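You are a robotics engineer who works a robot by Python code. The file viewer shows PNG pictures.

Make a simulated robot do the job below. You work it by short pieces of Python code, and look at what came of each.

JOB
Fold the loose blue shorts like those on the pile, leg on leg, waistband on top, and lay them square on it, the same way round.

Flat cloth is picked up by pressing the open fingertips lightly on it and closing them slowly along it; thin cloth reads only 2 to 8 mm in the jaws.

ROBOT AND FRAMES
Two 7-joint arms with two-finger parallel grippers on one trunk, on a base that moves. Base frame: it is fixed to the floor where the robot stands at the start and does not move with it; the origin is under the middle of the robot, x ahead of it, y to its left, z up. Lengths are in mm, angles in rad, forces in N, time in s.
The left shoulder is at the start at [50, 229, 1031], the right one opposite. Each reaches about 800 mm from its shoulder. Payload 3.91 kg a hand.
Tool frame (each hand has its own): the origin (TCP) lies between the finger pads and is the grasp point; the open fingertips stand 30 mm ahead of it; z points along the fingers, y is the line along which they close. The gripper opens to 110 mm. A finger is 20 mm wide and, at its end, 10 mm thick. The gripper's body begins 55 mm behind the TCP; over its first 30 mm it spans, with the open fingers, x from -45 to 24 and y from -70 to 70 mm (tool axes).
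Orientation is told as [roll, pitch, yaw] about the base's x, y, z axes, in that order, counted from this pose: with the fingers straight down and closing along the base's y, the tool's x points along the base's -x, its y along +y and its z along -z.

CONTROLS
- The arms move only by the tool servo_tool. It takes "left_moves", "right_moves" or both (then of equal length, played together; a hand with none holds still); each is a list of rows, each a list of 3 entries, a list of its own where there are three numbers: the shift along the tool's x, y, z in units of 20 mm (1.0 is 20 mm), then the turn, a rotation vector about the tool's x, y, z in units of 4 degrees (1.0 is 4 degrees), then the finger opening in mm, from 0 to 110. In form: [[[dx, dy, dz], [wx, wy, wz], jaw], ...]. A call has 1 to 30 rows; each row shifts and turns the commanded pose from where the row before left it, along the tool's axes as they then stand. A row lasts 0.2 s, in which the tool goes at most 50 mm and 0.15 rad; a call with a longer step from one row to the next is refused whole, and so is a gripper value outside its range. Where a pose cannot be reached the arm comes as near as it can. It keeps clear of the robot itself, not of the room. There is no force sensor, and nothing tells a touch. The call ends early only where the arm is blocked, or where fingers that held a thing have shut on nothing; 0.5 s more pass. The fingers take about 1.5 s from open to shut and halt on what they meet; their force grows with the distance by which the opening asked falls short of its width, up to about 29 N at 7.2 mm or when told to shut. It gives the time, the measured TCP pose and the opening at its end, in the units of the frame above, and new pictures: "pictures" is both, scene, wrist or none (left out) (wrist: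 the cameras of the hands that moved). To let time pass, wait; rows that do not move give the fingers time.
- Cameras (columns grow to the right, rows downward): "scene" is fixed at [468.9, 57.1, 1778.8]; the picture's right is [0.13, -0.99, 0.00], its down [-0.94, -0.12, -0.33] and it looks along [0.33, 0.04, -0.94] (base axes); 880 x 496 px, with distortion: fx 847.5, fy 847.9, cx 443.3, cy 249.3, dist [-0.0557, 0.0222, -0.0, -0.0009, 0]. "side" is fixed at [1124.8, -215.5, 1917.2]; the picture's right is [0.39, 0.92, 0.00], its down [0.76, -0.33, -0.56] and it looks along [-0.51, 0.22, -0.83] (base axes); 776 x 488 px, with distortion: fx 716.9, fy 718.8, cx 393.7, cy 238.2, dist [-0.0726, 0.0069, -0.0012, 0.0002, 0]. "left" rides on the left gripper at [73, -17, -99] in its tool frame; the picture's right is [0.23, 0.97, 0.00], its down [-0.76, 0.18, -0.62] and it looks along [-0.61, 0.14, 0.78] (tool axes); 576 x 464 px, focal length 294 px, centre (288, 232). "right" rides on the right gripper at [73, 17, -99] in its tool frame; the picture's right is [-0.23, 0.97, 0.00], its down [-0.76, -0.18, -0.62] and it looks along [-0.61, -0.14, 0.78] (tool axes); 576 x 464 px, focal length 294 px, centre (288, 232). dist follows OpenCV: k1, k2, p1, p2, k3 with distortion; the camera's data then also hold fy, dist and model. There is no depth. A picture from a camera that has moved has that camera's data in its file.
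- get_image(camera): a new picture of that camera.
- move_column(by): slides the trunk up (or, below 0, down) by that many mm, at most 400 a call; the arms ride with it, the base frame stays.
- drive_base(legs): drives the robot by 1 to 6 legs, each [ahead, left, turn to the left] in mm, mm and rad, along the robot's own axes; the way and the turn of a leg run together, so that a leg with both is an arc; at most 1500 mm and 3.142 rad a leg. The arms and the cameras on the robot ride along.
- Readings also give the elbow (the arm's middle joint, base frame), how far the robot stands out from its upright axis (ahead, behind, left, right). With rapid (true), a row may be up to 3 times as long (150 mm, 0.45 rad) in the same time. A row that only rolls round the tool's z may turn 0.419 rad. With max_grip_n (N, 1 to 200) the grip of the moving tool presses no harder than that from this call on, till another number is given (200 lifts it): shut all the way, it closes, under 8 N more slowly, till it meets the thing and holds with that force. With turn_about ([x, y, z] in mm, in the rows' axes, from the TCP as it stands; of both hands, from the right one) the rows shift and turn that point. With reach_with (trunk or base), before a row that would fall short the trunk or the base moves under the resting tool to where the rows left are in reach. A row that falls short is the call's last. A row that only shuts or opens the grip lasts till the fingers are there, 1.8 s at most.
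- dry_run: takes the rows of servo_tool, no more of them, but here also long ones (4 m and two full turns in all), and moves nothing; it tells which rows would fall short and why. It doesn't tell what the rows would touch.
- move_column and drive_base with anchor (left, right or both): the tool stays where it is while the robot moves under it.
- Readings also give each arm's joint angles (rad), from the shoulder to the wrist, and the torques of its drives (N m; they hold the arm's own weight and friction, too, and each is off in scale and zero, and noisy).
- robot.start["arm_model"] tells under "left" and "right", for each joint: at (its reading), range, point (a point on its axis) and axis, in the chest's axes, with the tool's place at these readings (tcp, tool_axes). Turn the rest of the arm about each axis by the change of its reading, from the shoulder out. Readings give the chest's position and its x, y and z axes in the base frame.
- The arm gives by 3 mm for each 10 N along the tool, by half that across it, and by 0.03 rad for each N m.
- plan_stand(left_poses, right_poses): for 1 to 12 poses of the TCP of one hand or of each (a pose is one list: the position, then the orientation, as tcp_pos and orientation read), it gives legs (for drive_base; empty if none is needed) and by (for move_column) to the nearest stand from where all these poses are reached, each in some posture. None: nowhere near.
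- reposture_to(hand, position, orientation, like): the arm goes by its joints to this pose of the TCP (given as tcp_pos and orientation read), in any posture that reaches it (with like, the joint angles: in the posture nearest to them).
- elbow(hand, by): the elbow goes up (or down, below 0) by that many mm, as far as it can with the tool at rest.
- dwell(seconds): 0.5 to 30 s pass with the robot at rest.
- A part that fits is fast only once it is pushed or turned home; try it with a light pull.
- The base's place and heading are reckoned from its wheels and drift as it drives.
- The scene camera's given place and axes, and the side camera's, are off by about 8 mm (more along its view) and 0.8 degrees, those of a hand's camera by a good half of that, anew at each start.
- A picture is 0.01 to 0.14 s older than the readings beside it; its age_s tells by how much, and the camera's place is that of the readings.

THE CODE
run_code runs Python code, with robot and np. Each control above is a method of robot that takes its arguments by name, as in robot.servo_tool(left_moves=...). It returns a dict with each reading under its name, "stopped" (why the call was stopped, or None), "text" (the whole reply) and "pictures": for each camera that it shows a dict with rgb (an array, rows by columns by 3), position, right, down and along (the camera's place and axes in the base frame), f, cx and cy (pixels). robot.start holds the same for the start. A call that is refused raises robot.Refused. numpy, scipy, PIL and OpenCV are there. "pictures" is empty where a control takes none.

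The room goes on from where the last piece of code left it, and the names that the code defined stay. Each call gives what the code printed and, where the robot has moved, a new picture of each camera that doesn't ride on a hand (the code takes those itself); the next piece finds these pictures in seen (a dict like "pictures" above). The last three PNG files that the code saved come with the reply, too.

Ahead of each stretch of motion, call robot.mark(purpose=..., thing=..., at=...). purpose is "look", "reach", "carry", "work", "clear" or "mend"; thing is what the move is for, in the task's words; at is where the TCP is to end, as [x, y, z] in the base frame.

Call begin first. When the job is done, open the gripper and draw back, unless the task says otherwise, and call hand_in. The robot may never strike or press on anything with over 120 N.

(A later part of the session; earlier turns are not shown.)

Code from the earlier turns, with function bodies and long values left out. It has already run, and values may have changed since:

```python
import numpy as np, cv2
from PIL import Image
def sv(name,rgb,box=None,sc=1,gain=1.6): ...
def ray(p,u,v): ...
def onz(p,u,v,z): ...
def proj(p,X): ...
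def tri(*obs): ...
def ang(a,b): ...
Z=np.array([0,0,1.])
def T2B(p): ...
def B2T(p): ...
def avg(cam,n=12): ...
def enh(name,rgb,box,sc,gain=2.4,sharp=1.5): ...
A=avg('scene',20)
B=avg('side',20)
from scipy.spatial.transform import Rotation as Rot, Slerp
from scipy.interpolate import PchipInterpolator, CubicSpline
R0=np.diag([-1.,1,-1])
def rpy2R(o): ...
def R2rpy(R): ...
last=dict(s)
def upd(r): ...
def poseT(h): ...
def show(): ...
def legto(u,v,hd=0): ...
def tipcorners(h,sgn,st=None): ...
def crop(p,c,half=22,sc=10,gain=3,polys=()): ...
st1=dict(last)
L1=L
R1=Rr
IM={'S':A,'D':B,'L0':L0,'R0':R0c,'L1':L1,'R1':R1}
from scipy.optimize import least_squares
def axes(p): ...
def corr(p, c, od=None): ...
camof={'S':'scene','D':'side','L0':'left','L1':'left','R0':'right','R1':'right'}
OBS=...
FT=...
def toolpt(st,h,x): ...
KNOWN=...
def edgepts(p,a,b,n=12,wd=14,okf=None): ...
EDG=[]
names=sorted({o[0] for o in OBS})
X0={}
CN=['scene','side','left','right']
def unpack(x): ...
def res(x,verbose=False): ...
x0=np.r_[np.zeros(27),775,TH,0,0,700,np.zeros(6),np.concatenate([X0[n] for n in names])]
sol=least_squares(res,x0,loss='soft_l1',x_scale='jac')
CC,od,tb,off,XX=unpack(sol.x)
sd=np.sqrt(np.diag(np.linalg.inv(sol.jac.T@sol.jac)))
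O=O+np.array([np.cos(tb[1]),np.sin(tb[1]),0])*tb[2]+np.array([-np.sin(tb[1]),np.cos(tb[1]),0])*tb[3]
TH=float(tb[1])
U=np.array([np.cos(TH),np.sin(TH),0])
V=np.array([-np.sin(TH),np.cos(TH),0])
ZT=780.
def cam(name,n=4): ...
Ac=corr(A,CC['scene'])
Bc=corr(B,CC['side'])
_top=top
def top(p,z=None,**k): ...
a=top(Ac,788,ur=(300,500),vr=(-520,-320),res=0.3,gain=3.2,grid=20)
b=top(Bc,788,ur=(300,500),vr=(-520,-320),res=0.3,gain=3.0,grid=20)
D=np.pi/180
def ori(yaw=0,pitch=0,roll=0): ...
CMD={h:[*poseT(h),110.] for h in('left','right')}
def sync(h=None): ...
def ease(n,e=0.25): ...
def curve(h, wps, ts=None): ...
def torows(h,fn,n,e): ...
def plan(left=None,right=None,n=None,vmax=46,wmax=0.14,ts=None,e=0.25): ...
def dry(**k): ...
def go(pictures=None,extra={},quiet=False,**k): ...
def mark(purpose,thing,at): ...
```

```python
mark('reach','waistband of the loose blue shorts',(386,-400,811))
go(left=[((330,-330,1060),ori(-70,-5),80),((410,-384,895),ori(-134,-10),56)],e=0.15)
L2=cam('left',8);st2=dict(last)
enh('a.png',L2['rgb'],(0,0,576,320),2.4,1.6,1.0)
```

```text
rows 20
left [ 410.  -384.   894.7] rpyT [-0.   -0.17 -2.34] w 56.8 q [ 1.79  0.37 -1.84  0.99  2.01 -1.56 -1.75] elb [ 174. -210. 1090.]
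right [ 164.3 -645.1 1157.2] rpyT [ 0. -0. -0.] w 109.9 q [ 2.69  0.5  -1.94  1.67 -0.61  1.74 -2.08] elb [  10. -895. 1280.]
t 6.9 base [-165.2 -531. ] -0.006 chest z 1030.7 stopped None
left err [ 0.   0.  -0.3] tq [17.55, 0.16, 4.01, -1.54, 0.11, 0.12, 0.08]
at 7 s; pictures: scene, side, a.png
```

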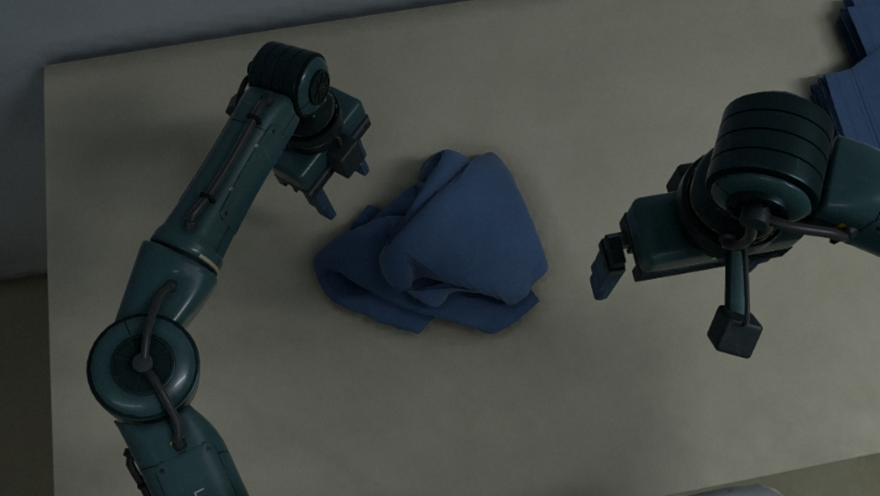

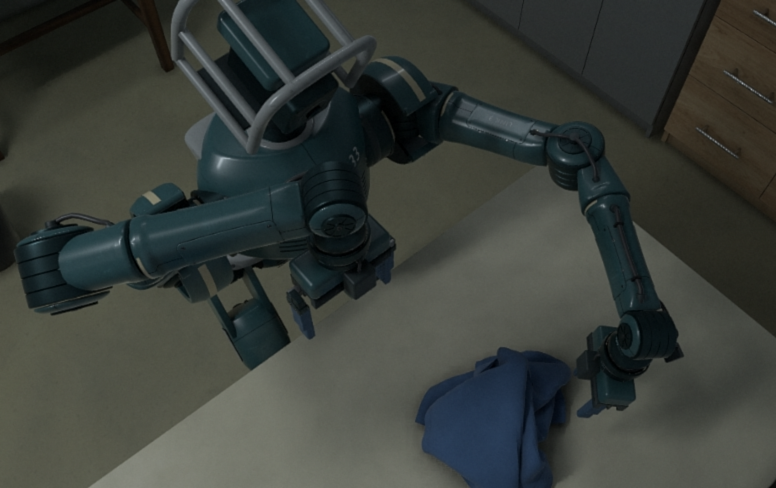

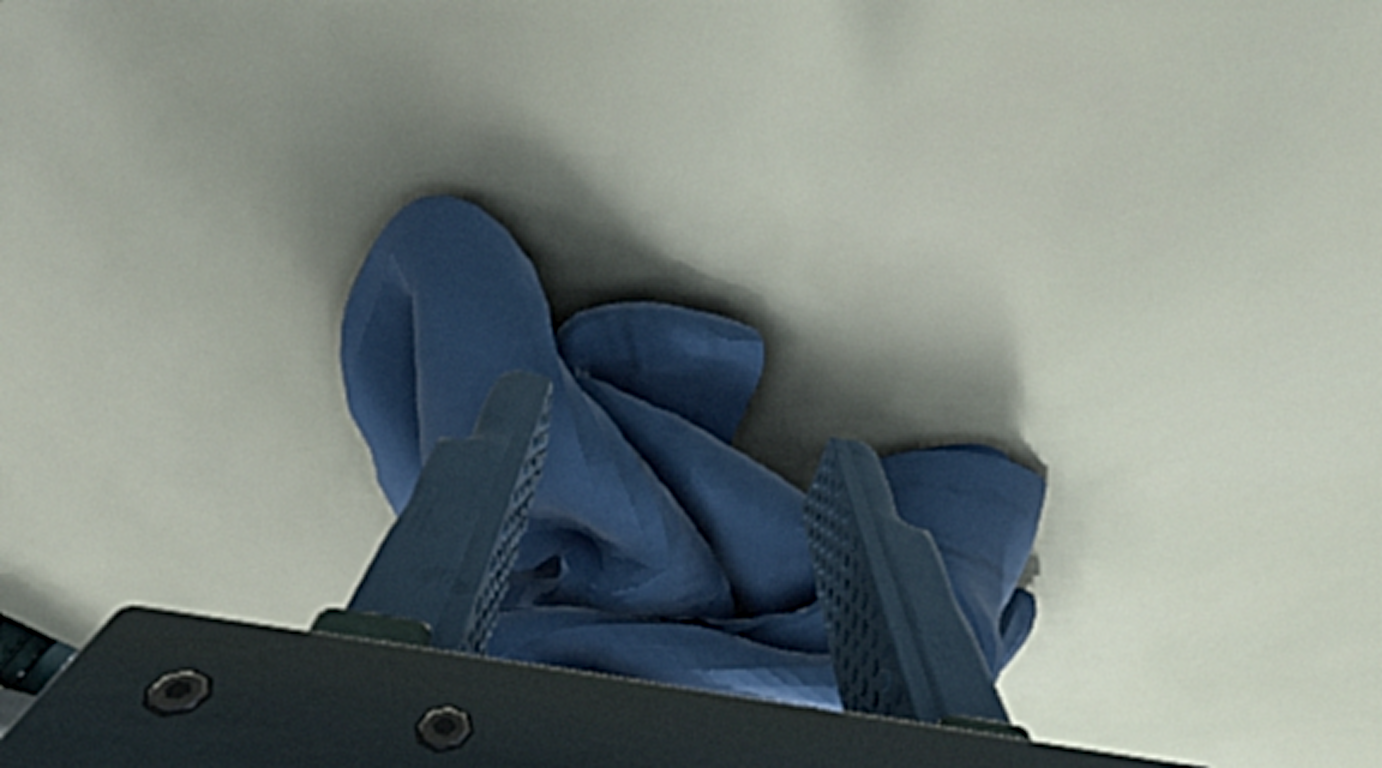

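```python
L2=cam('left',20)
def zoom(name,p,box,sc,gain=2.5,sharp=1.2,flip=False,step=10):
    a=p['rgb'].astype(np.float32)
    M=np.array([[sc,0,-box[0]*sc],[0,sc,-box[1]*sc]],float)
    a=cv2.warpAffine(a,M,(int((box[2]-box[0])*sc),int((box[3]-box[1])*sc)),flags=cv2.INTER_CUBIC)
    a=a+sharp*(a-cv2.GaussianBlur(a,(0,0),sc*1.5))
    a=np.clip(255*(np.clip(a,0,None)/255.*gain)**0.85,0,255).astype(np.uint8).copy()
    for x in range(int(np.ceil(box[0]/step)*step),box[2],step):
        X=int((x-box[0])*sc);cv2.line(a,(X,0),(X,6),(255,0,0),1)
        if x%(2*step)==0:cv2.putText(a,str(x),(X-12,18),0,0.4,(255,0,0),1)
    for y in range(int(np.ceil(box[1]/step)*step),box[3],step):
        Y=int((y-box[1])*sc);cv2.line(a,(0,Y),(6,Y),(255,0,0),1)
        if y%(2*step)==0:cv2.putText(a,str(y),(8,Y+4),0,0.4,(255,0,0),1)
    if name:Image.fromarray(a).save(name)
    return a
zoom('a.png',L2,(210,110,450,300),5.5,3.5,2)
X,e=tri((Ac,368.5,204),(Bc,565,423),(L2,317,138));print(B2T(X),e,proj(L2,XX['wb']))
```

```text
[ 413.08574541 -409.54463674  790.4       ] [0.8, 1.6, 2.2] [[312.08611382 140.49046575]]
at 7 s; pictures: a.png
```

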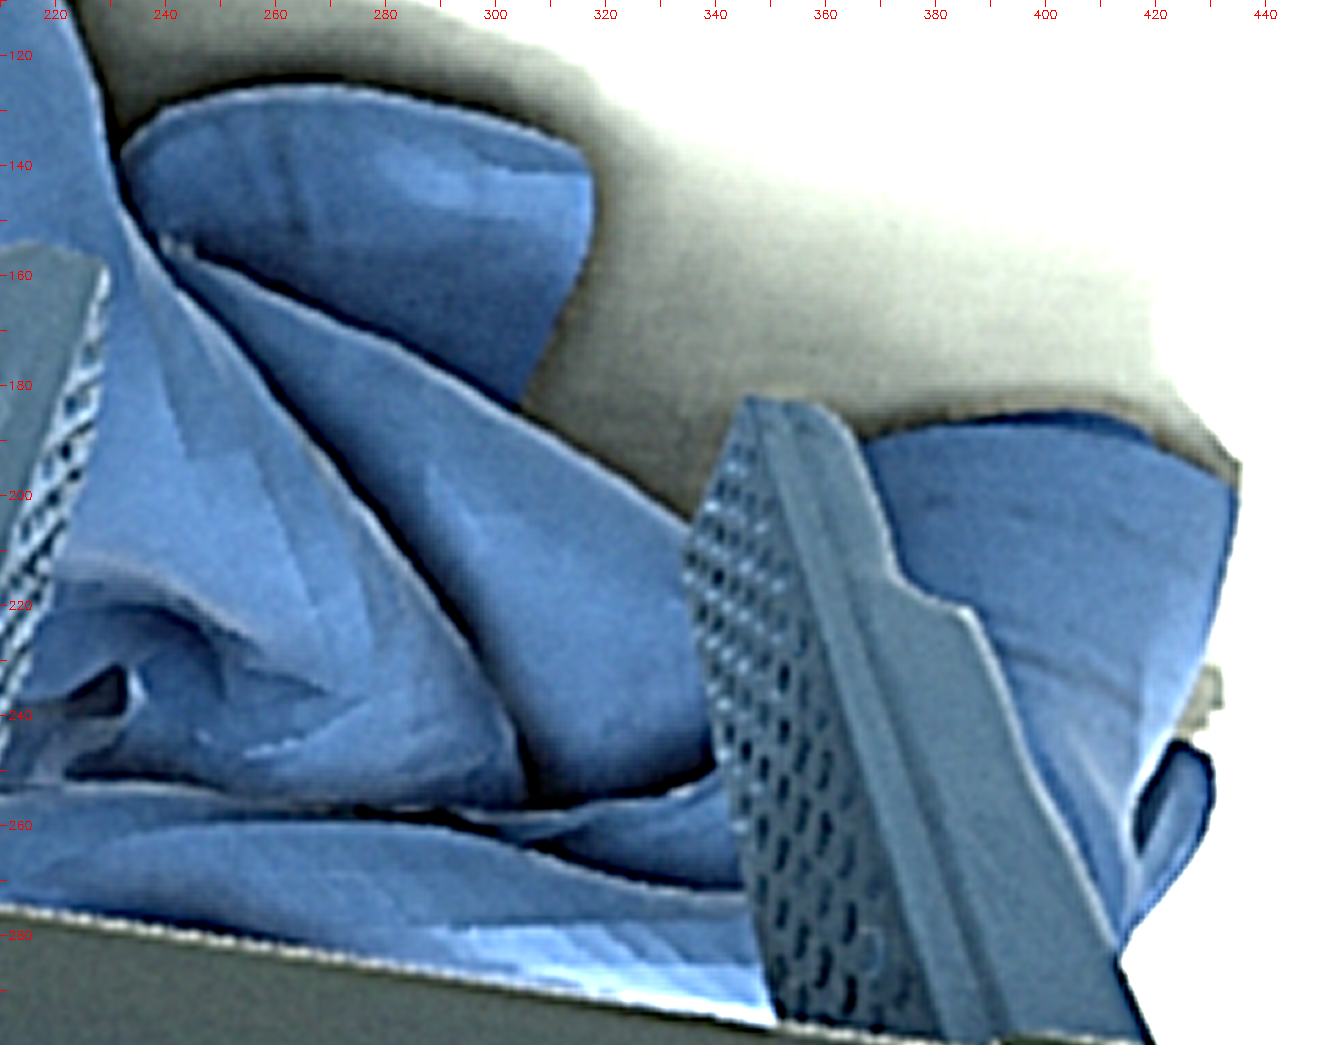

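```python
def epi(img,p,box,sc,src,uv,zs,col=(255,0,0)):
    for z in zs:
        X=onz(src,*uv,z);q=(proj(p,X)[0]-box[:2])*sc
        cv2.circle(img,tuple(int(v) for v in q),2,col,-1);cv2.putText(img,str(z),(int(q[0])+3,int(q[1])),0,0.35,col,1)
box=np.array((400,130,510,220));a=zoom(None,Ac,box,9,3.2,2)
box2=np.array((480,430,580,490));b=zoom(None,Bc,box2,10,2.8,2)
for uv,col in(((435,197),(255,0,0)),((417,240),(255,255,0)),((368,190),(0,255,0)),((417,275),(255,0,255))):
    epi(a,Ac,box,9,L2,uv,range(780,841,10),col);epi(b,Bc,box2,10,L2,uv,range(780,841,10),col)
    print(uv,[B2T(onz(L2,*uv,z)).round() for z in(780,790,800,820)])
Image.fromarray(a).save('a.png');Image.fromarray(b).save('b.png')
zoom('c.png',L2,(350,170,450,300),8,3.0,2);
```

```text
(435, 197) [array([ 477., -517.,  780.]), array([ 476., -507.,  790.]), array([ 475., -496.,  800.]), array([ 474., -475.,  820.])]
(417, 240) [array([ 450., -569.,  780.]), array([ 451., -556.,  790.]), array([ 451., -543.,  800.]), array([ 452., -517.,  820.])]
(368, 190) [array([ 429., -482.,  780.]), array([ 430., -473.,  790.]), array([ 432., -464.,  800.]), array([ 435., -447.,  820.])]
(417, 275) [array([ 435., -633.,  780.]), array([ 437., -617.,  790.]), array([ 438., -601.,  800.]), array([ 441., -568.,  820.])]
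at 7 s; pictures: a.png, b.png, c.png
```

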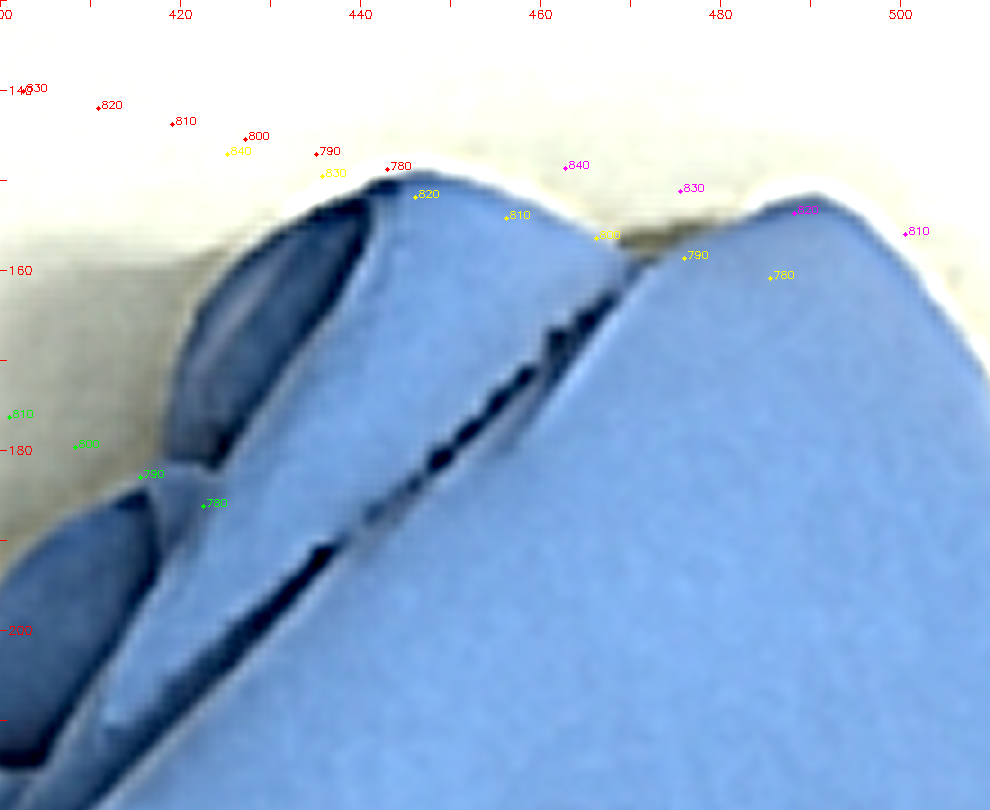

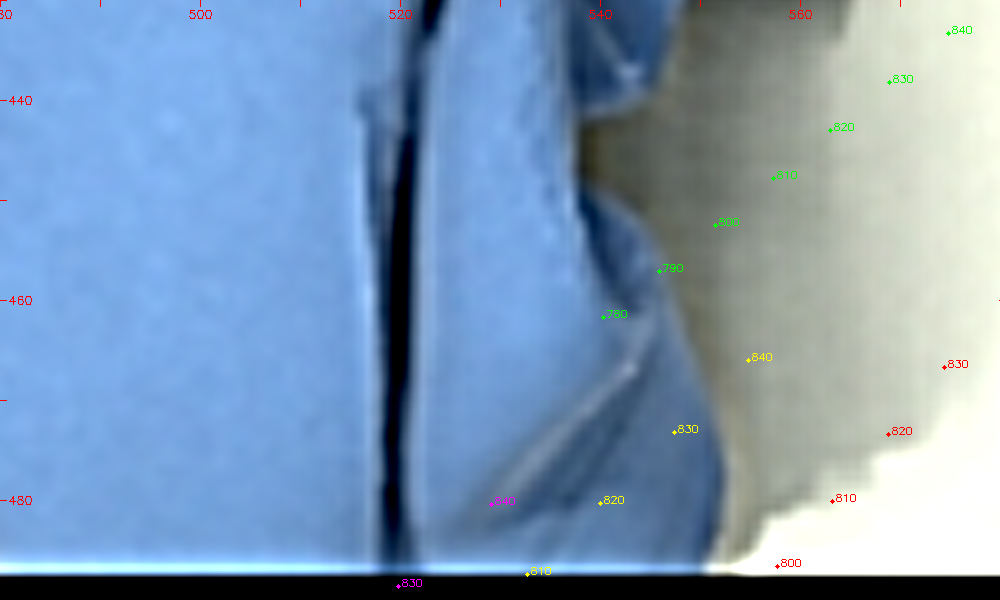

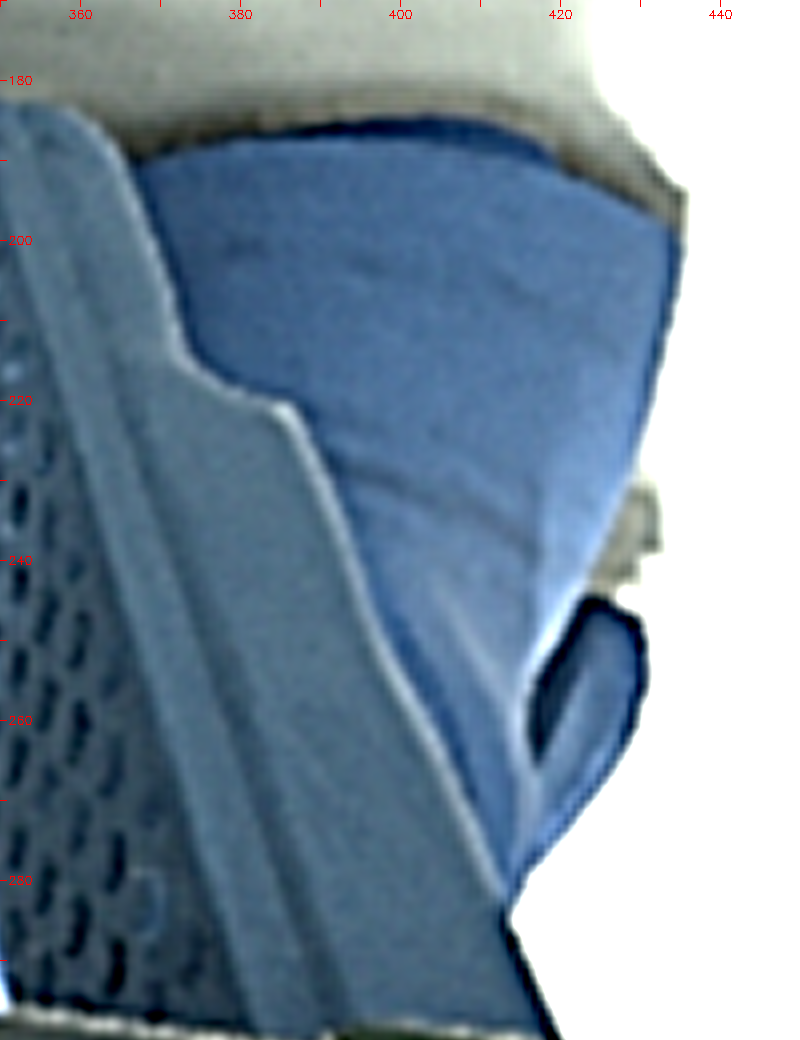

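```python
box=np.array((400,130,510,220));a=zoom(None,Ac,box,7,3.2,2)
box3=np.array((350,170,450,300));c=zoom(None,L2,box3,630/130,3.0,2)
for uv,col in(((543.3,467),(255,0,0)),((528,483),(255,255,0)),((552.3,478),(0,255,0)),((536.5,450),(255,0,255))):
    epi(a,Ac,box,7,Bc,uv,range(780,851,10),col);epi(c,L2,box3,630/130,Bc,uv,range(780,851,10),col)
    print(uv,[B2T(onz(Bc,*uv,z)).round() for z in(785,800,820,830,840)])
Image.fromarray(np.hstack([a[:629],c[:629]])).save('a.png')
top(Ac,828,ur=(360,520),vr=(-620,-420),res=0.25,gain=3.0,grid=20,name='b.png');
```

```text
(543.3, 467) [array([ 438., -486.,  785.]), array([ 439., -491.,  800.]), array([ 441., -498.,  820.]), array([ 442., -501.,  830.]), array([ 443., -505.,  840.])]
(528, 483) [array([ 440., -522.,  785.]), array([ 441., -527.,  800.]), array([ 443., -533.,  820.]), array([ 444., -536.,  830.]), array([ 445., -540.,  840.])]
(552.3, 478) [array([ 460., -488.,  785.]), array([ 461., -493.,  800.]), array([ 462., -500.,  820.]), array([ 463., -503.,  830.]), array([ 463., -506.,  840.])]
(536.5, 450) [array([ 412., -474.,  785.]), array([ 414., -480.,  800.]), array([ 416., -487.,  820.]), array([ 417., -490.,  830.]), array([ 418., -494.,  840.])]
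at 7 s; pictures: a.png, b.png
```

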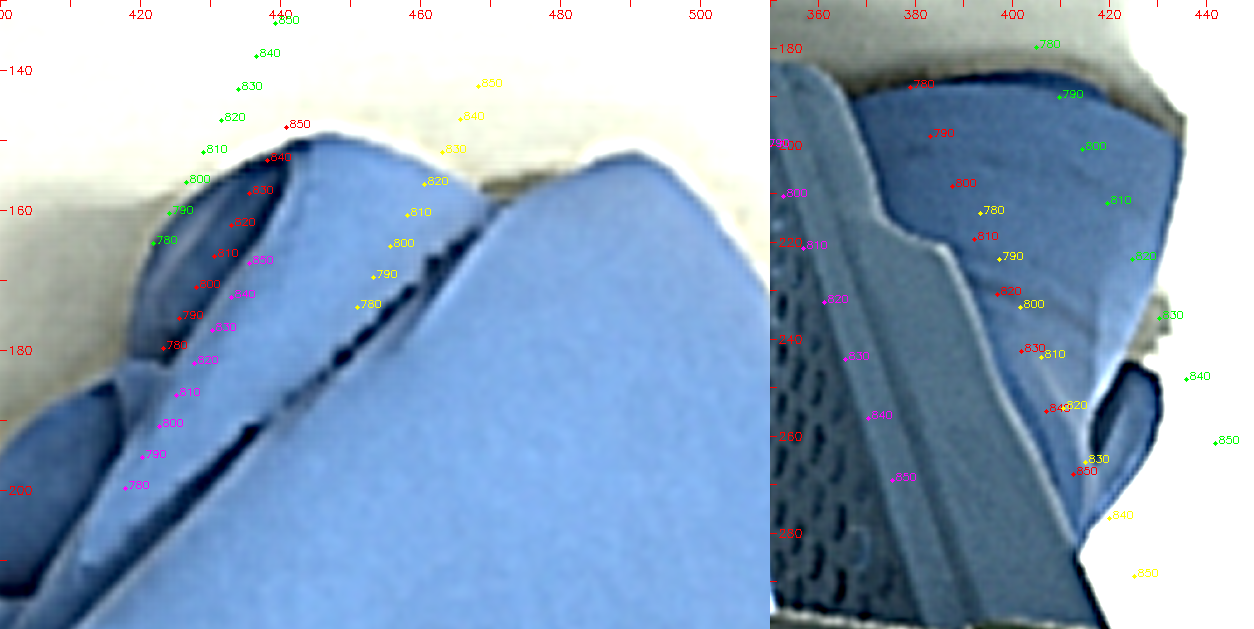

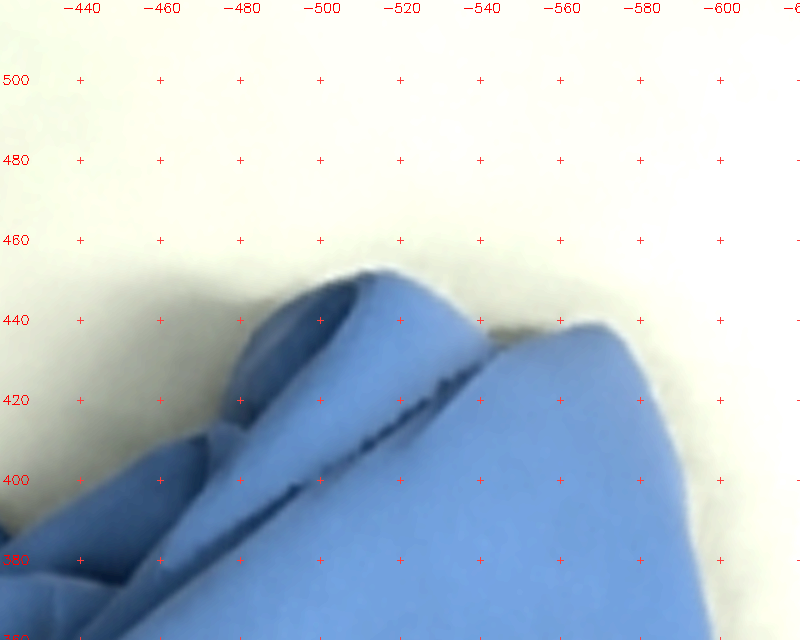

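```python
Rg=ori(-53,-12)
def tcp(tip,R): return np.array(tip,float)-30*R[:,2]
tipg=np.array([455,-509,795.])
mark('reach','waistband corner of the loose blue shorts',tcp(tipg,Rg))
go(left=[((428,-445,905),ori(-90,-11),54),(tcp(tipg,Rg)-68*Rg[:,2],Rg,50)],e=0.2)
L3=cam('left',8)
box=np.array((150,40,430,290));a=zoom(None,L3,box,4,2.2,1.2)
def fingerpolys(p,R,w):
    return [np.array([T2B(p+R@np.array([x,sg*y,30])) for x,y in[(10,w/2),(10,w/2+10),(-10,w/2+10),(-10,w/2)]]) for sg in(1,-1)]
def draw(a,p,box,sc,polys,col=(255,0,0)):
    for q in polys: cv2.polylines(a,[((proj(p,q)-box[:2])*sc).astype(np.int32)],True,col,1)
draw(a,L3,box,4,fingerpolys(tcp(tipg,Rg)-36*Rg[:,2],Rg,50));draw(a,L3,box,4,fingerpolys(tcp(tipg,Rg),Rg,50),(255,255,0))
Image.fromarray(a).save('a.png')
```

```text
rows 13
left [ 442.9 -492.8  890.9] rpyT [ 0.   -0.21 -0.93] w 50.5 q [ 1.84  0.15 -1.98  0.95  2.05 -1.24 -0.21] elb [ 184. -278. 1106.]
right [ 164.4 -645.  1157.1] rpyT [ 0. -0. -0.] w 109.9 q [ 2.69  0.5  -1.94  1.67 -0.61  1.74 -2.08] elb [  10. -895. 1280.]
t 10.0 base [-165.2 -531. ] -0.006 chest z 1030.8 stopped None
left err [ 0.1 -0.1  0. ] tq [16.99, 0.9, 4.22, -2.51, 0.01, 0.29, -0.06]
at 10 s; pictures: scene, side, a.png
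```

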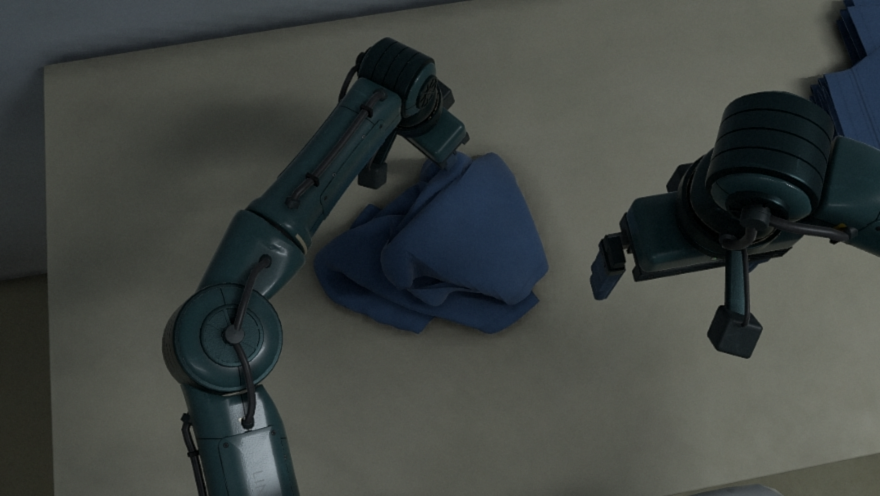

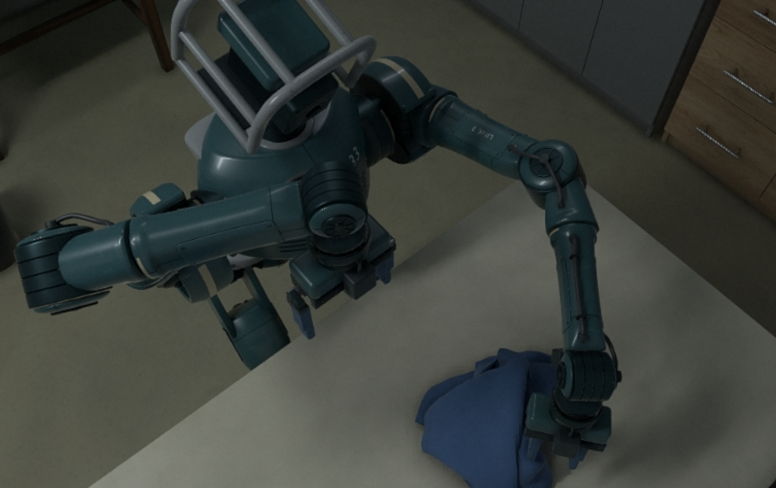

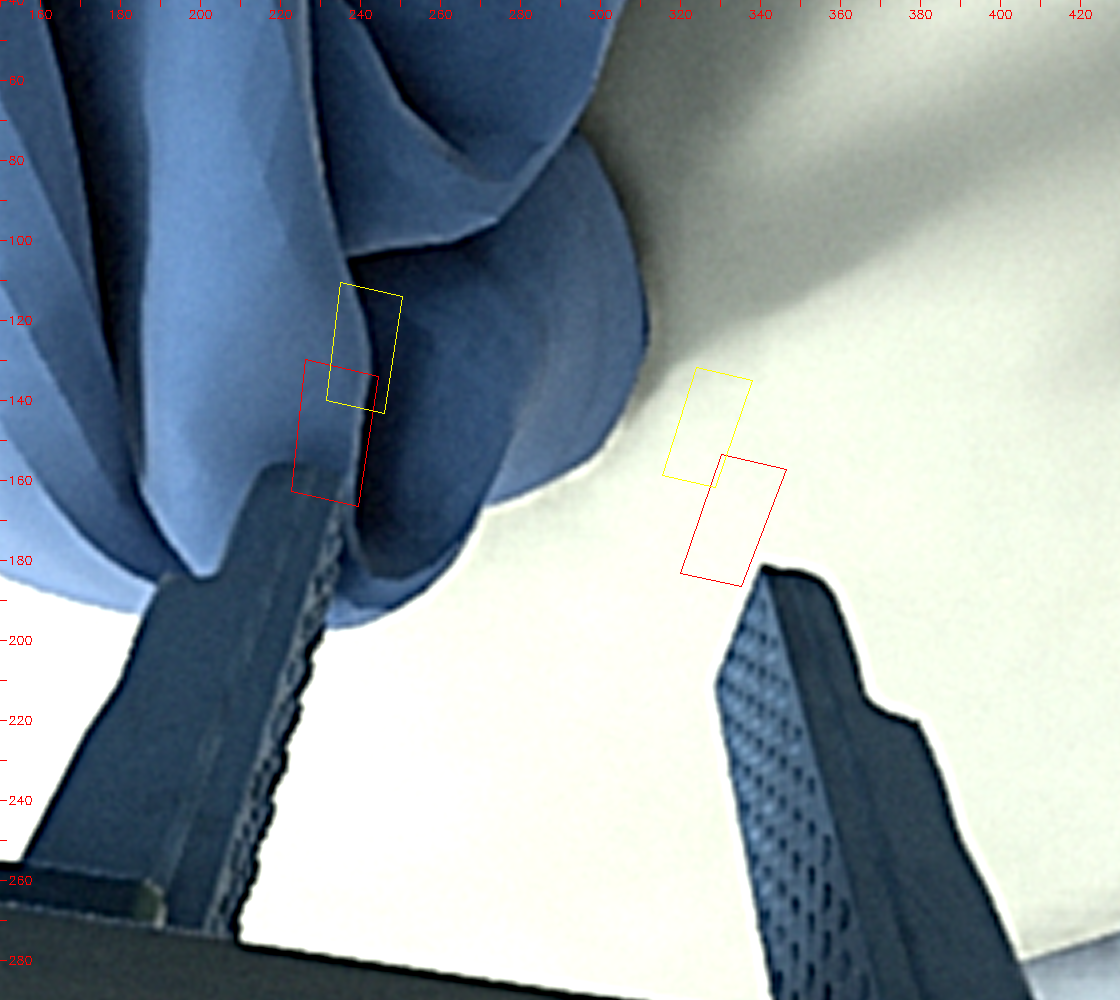

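```python
box=np.array((150,40,430,290));a=zoom(None,L3,box,4,2.6,1.2)
for src,uv,col in((Ac,(442,153),(255,0,0)),(Ac,(432,170),(255,255,0)),(Ac,(468,158),(0,255,0)),(Bc,(543.3,467),(255,0,255)),(L2,(435,197),(0,255,255)),(Ac,(417,183),(255,128,0))):
    epi(a,L3,box,4,src,uv,range(780,861,10),col)
Image.fromarray(a).save('a.png')
zoom('b.png',L3,(0,0,576,300),2.2,2.0,1,step=20);
for uv in((240,140),(240,180),(312,120),(298,155),(272,167),(186,130),(290,120)):
    print(uv,[B2T(onz(L3,*uv,z)).round() for z in(782,800,820,840)])
```

```text
(240, 140) [array([ 442., -542.,  782.]), array([ 435., -532.,  800.]), array([ 428., -520.,  820.]), array([ 422., -508.,  840.])]
(240, 180) [array([ 468., -570.,  782.]), array([ 459., -557.,  800.]), array([ 450., -542.,  820.]), array([ 440., -528.,  840.])]
(312, 120) [array([ 462., -491.,  782.]), array([ 454., -485.,  800.]), array([ 445., -479.,  820.]), array([ 436., -472.,  840.])]
(298, 155) [array([ 479., -516.,  782.]), array([ 469., -508.,  800.]), array([ 458., -499.,  820.]), array([ 447., -490.,  840.])]
(272, 167) [array([ 475., -540.,  782.]), array([ 465., -530.,  800.]), array([ 455., -518.,  820.]), array([ 445., -506.,  840.])]
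(186, 130) [array([ 411., -567.,  782.]), array([ 408., -554.,  800.]), array([ 404., -540.,  820.]), array([ 400., -525.,  840.])]
(290, 120) [array([ 453., -503.,  782.]), array([ 445., -496.,  800.]), array([ 437., -488.,  820.]), array([ 429., -481.,  840.])]
at 10 s; pictures: a.png, b.png
```

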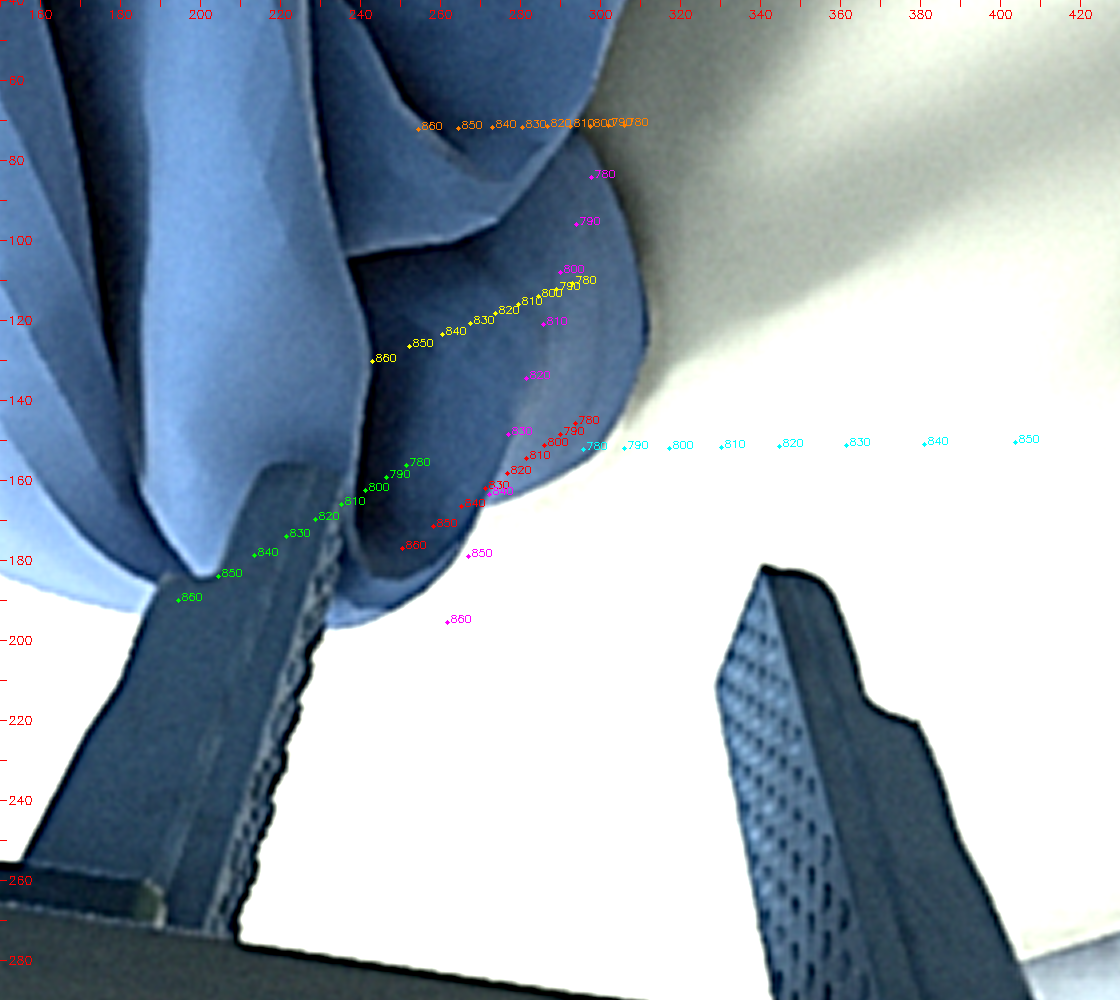

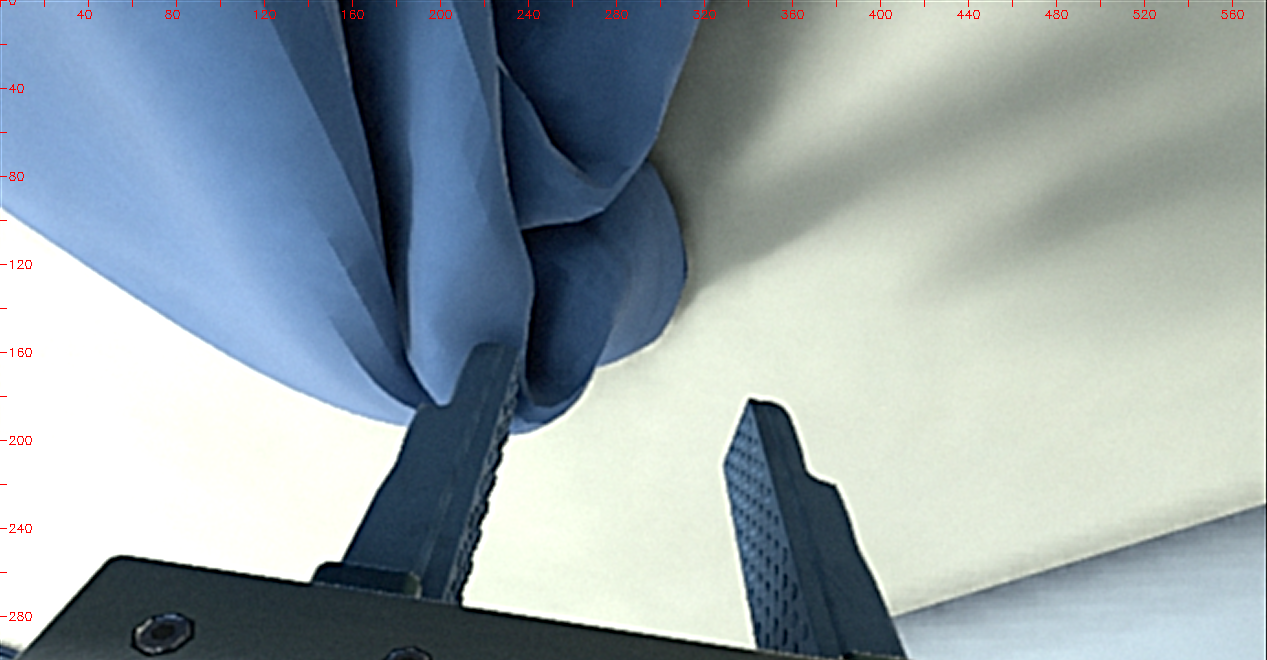

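```python
tipg=np.array([458,-497.6,791.]);pg=tcp(tipg,Rg)
mark('reach','waistband of the loose blue shorts',pg)
go(left=[(pg-66*Rg[:,2],Rg,44),(pg,Rg,44)],n=7,ts=[1,3.5])
La=cam('left',2)
def jaw(n=6,extra={},**k):
    kw={h+'_moves':[[[0,0,0],[0,0,0],float(round(x,1))] for x in np.linspace(CMD[h][2],w,n+1)[1:]] for h,w in k.items()}
    r=upd(robot.servo_tool(**kw,**extra))
    for h,w in k.items(): CMD[h][2]=float(w);print(h,'w',last[h+'_width'],'err',(poseT(h)[0]-CMD[h][0]).round(1),last[h+'_joint torques'],r['stopped'])
    return r
jaw(5,left=0)
Lb=cam('left',2)
Image.fromarray(np.hstack([zoom(None,q,(130,40,450,290),2.2,2.2,1,step=20) for q in(La,Lb)])).save('a.png')
```

```text
rows 7
left [ 454.2 -493.   822.3] rpyT [ 0.   -0.21 -0.93] w 43.6 q [ 1.71  0.11 -2.02  0.86  2.02 -1.15 -0.26] elb [ 191. -291. 1067.]
right [ 163.8 -644.9 1157.4] rpyT [ 0.   -0.01 -0.  ] w 109.9 q [ 2.69  0.5  -1.94  1.67 -0.61  1.74 -2.08] elb [  10. -895. 1280.]
t 11.8 base [-165.2 -531. ] -0.006 chest z 1030.9 stopped None
left err [-0.1 -0.4  2. ] tq [15.49, -0.14, 3.44, -2.67, 0.01, 0.26, -0.04]
left w 2.6 err [-0.3 -1.2  2.4] [15.91, 0.61, 2.38, -2.69, -0.15, 0.17, -0.02] None
at 14 s; pictures: scene, side, a.png
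```

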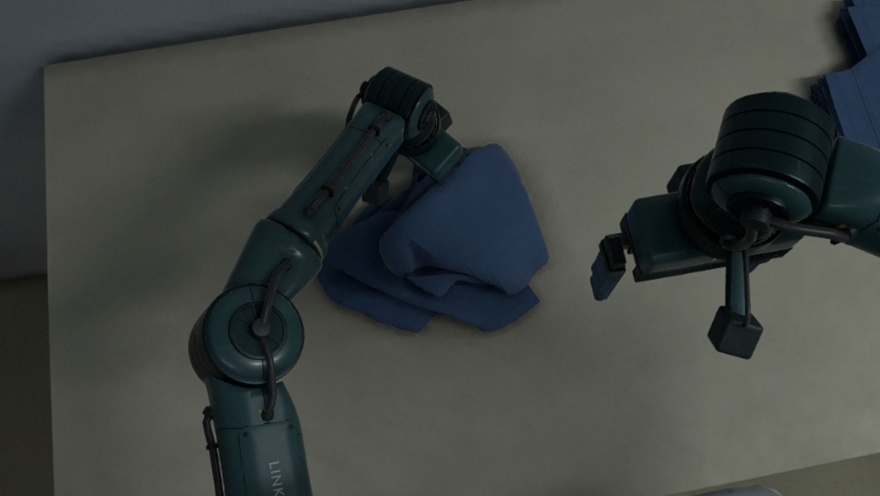

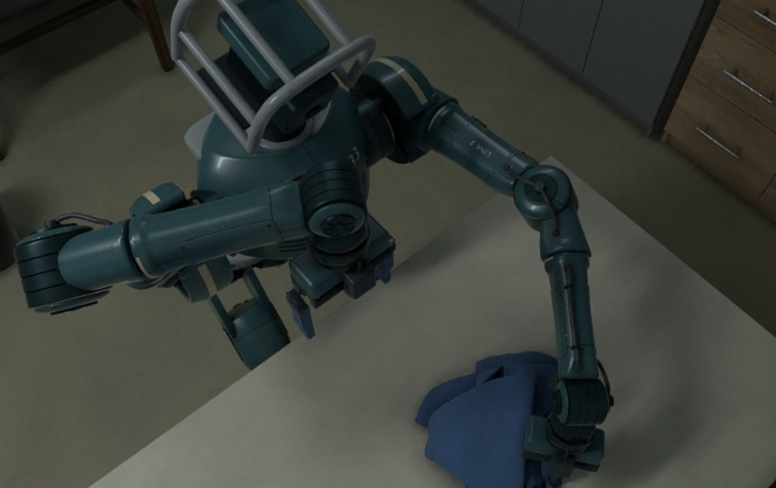

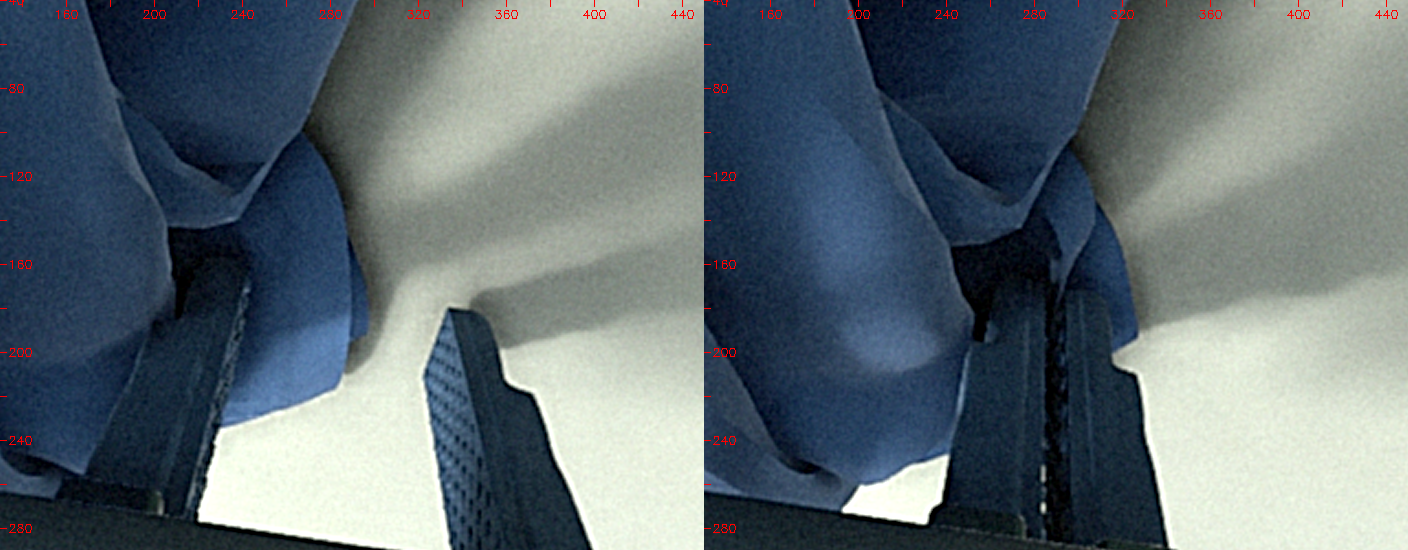

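```python
mark('work','lift the loose blue shorts by the waistband',(425,-425,950))
go(left=[((450,-480,870),Rg),((425,-425,950),ori(-50,-18))],n=7)
L4=cam('left',6);R4=cam('right',6);S4=cam('scene',6);D4=cam('side',6)
zoom('a.png',L4,(60,0,480,290),3,2.2,1,step=20)
zoom('b.png',R4,(250,100,560,320),4,1.8,0.5,step=20)
zoom('c.png',D4,(400,300,640,488),5,2.2,1,step=20);
```

```text
rows 7
left [ 424.9 -425.7  950. ] rpyT [ 0.   -0.31 -0.87] w 2.6 q [ 1.98  0.43 -1.95  1.24  2.03 -1.2  -0.15] elb [ 152. -193. 1140.]
right [ 164.3 -645.1 1157.2] rpyT [ 0. -0. -0.] w 109.9 q [ 2.69  0.5  -1.94  1.67 -0.61  1.73 -2.08] elb [  10. -896. 1281.]
t 15.9 base [-165.2 -531. ] -0.006 chest z 1031.5 stopped None
left err [-0.1 -0.7  0. ] tq [16.43, -0.3, 5.33, -3.47, 0.05, 0.26, -0.05]
at 17 s; pictures: scene, side, a.png, b.png, c.png
```

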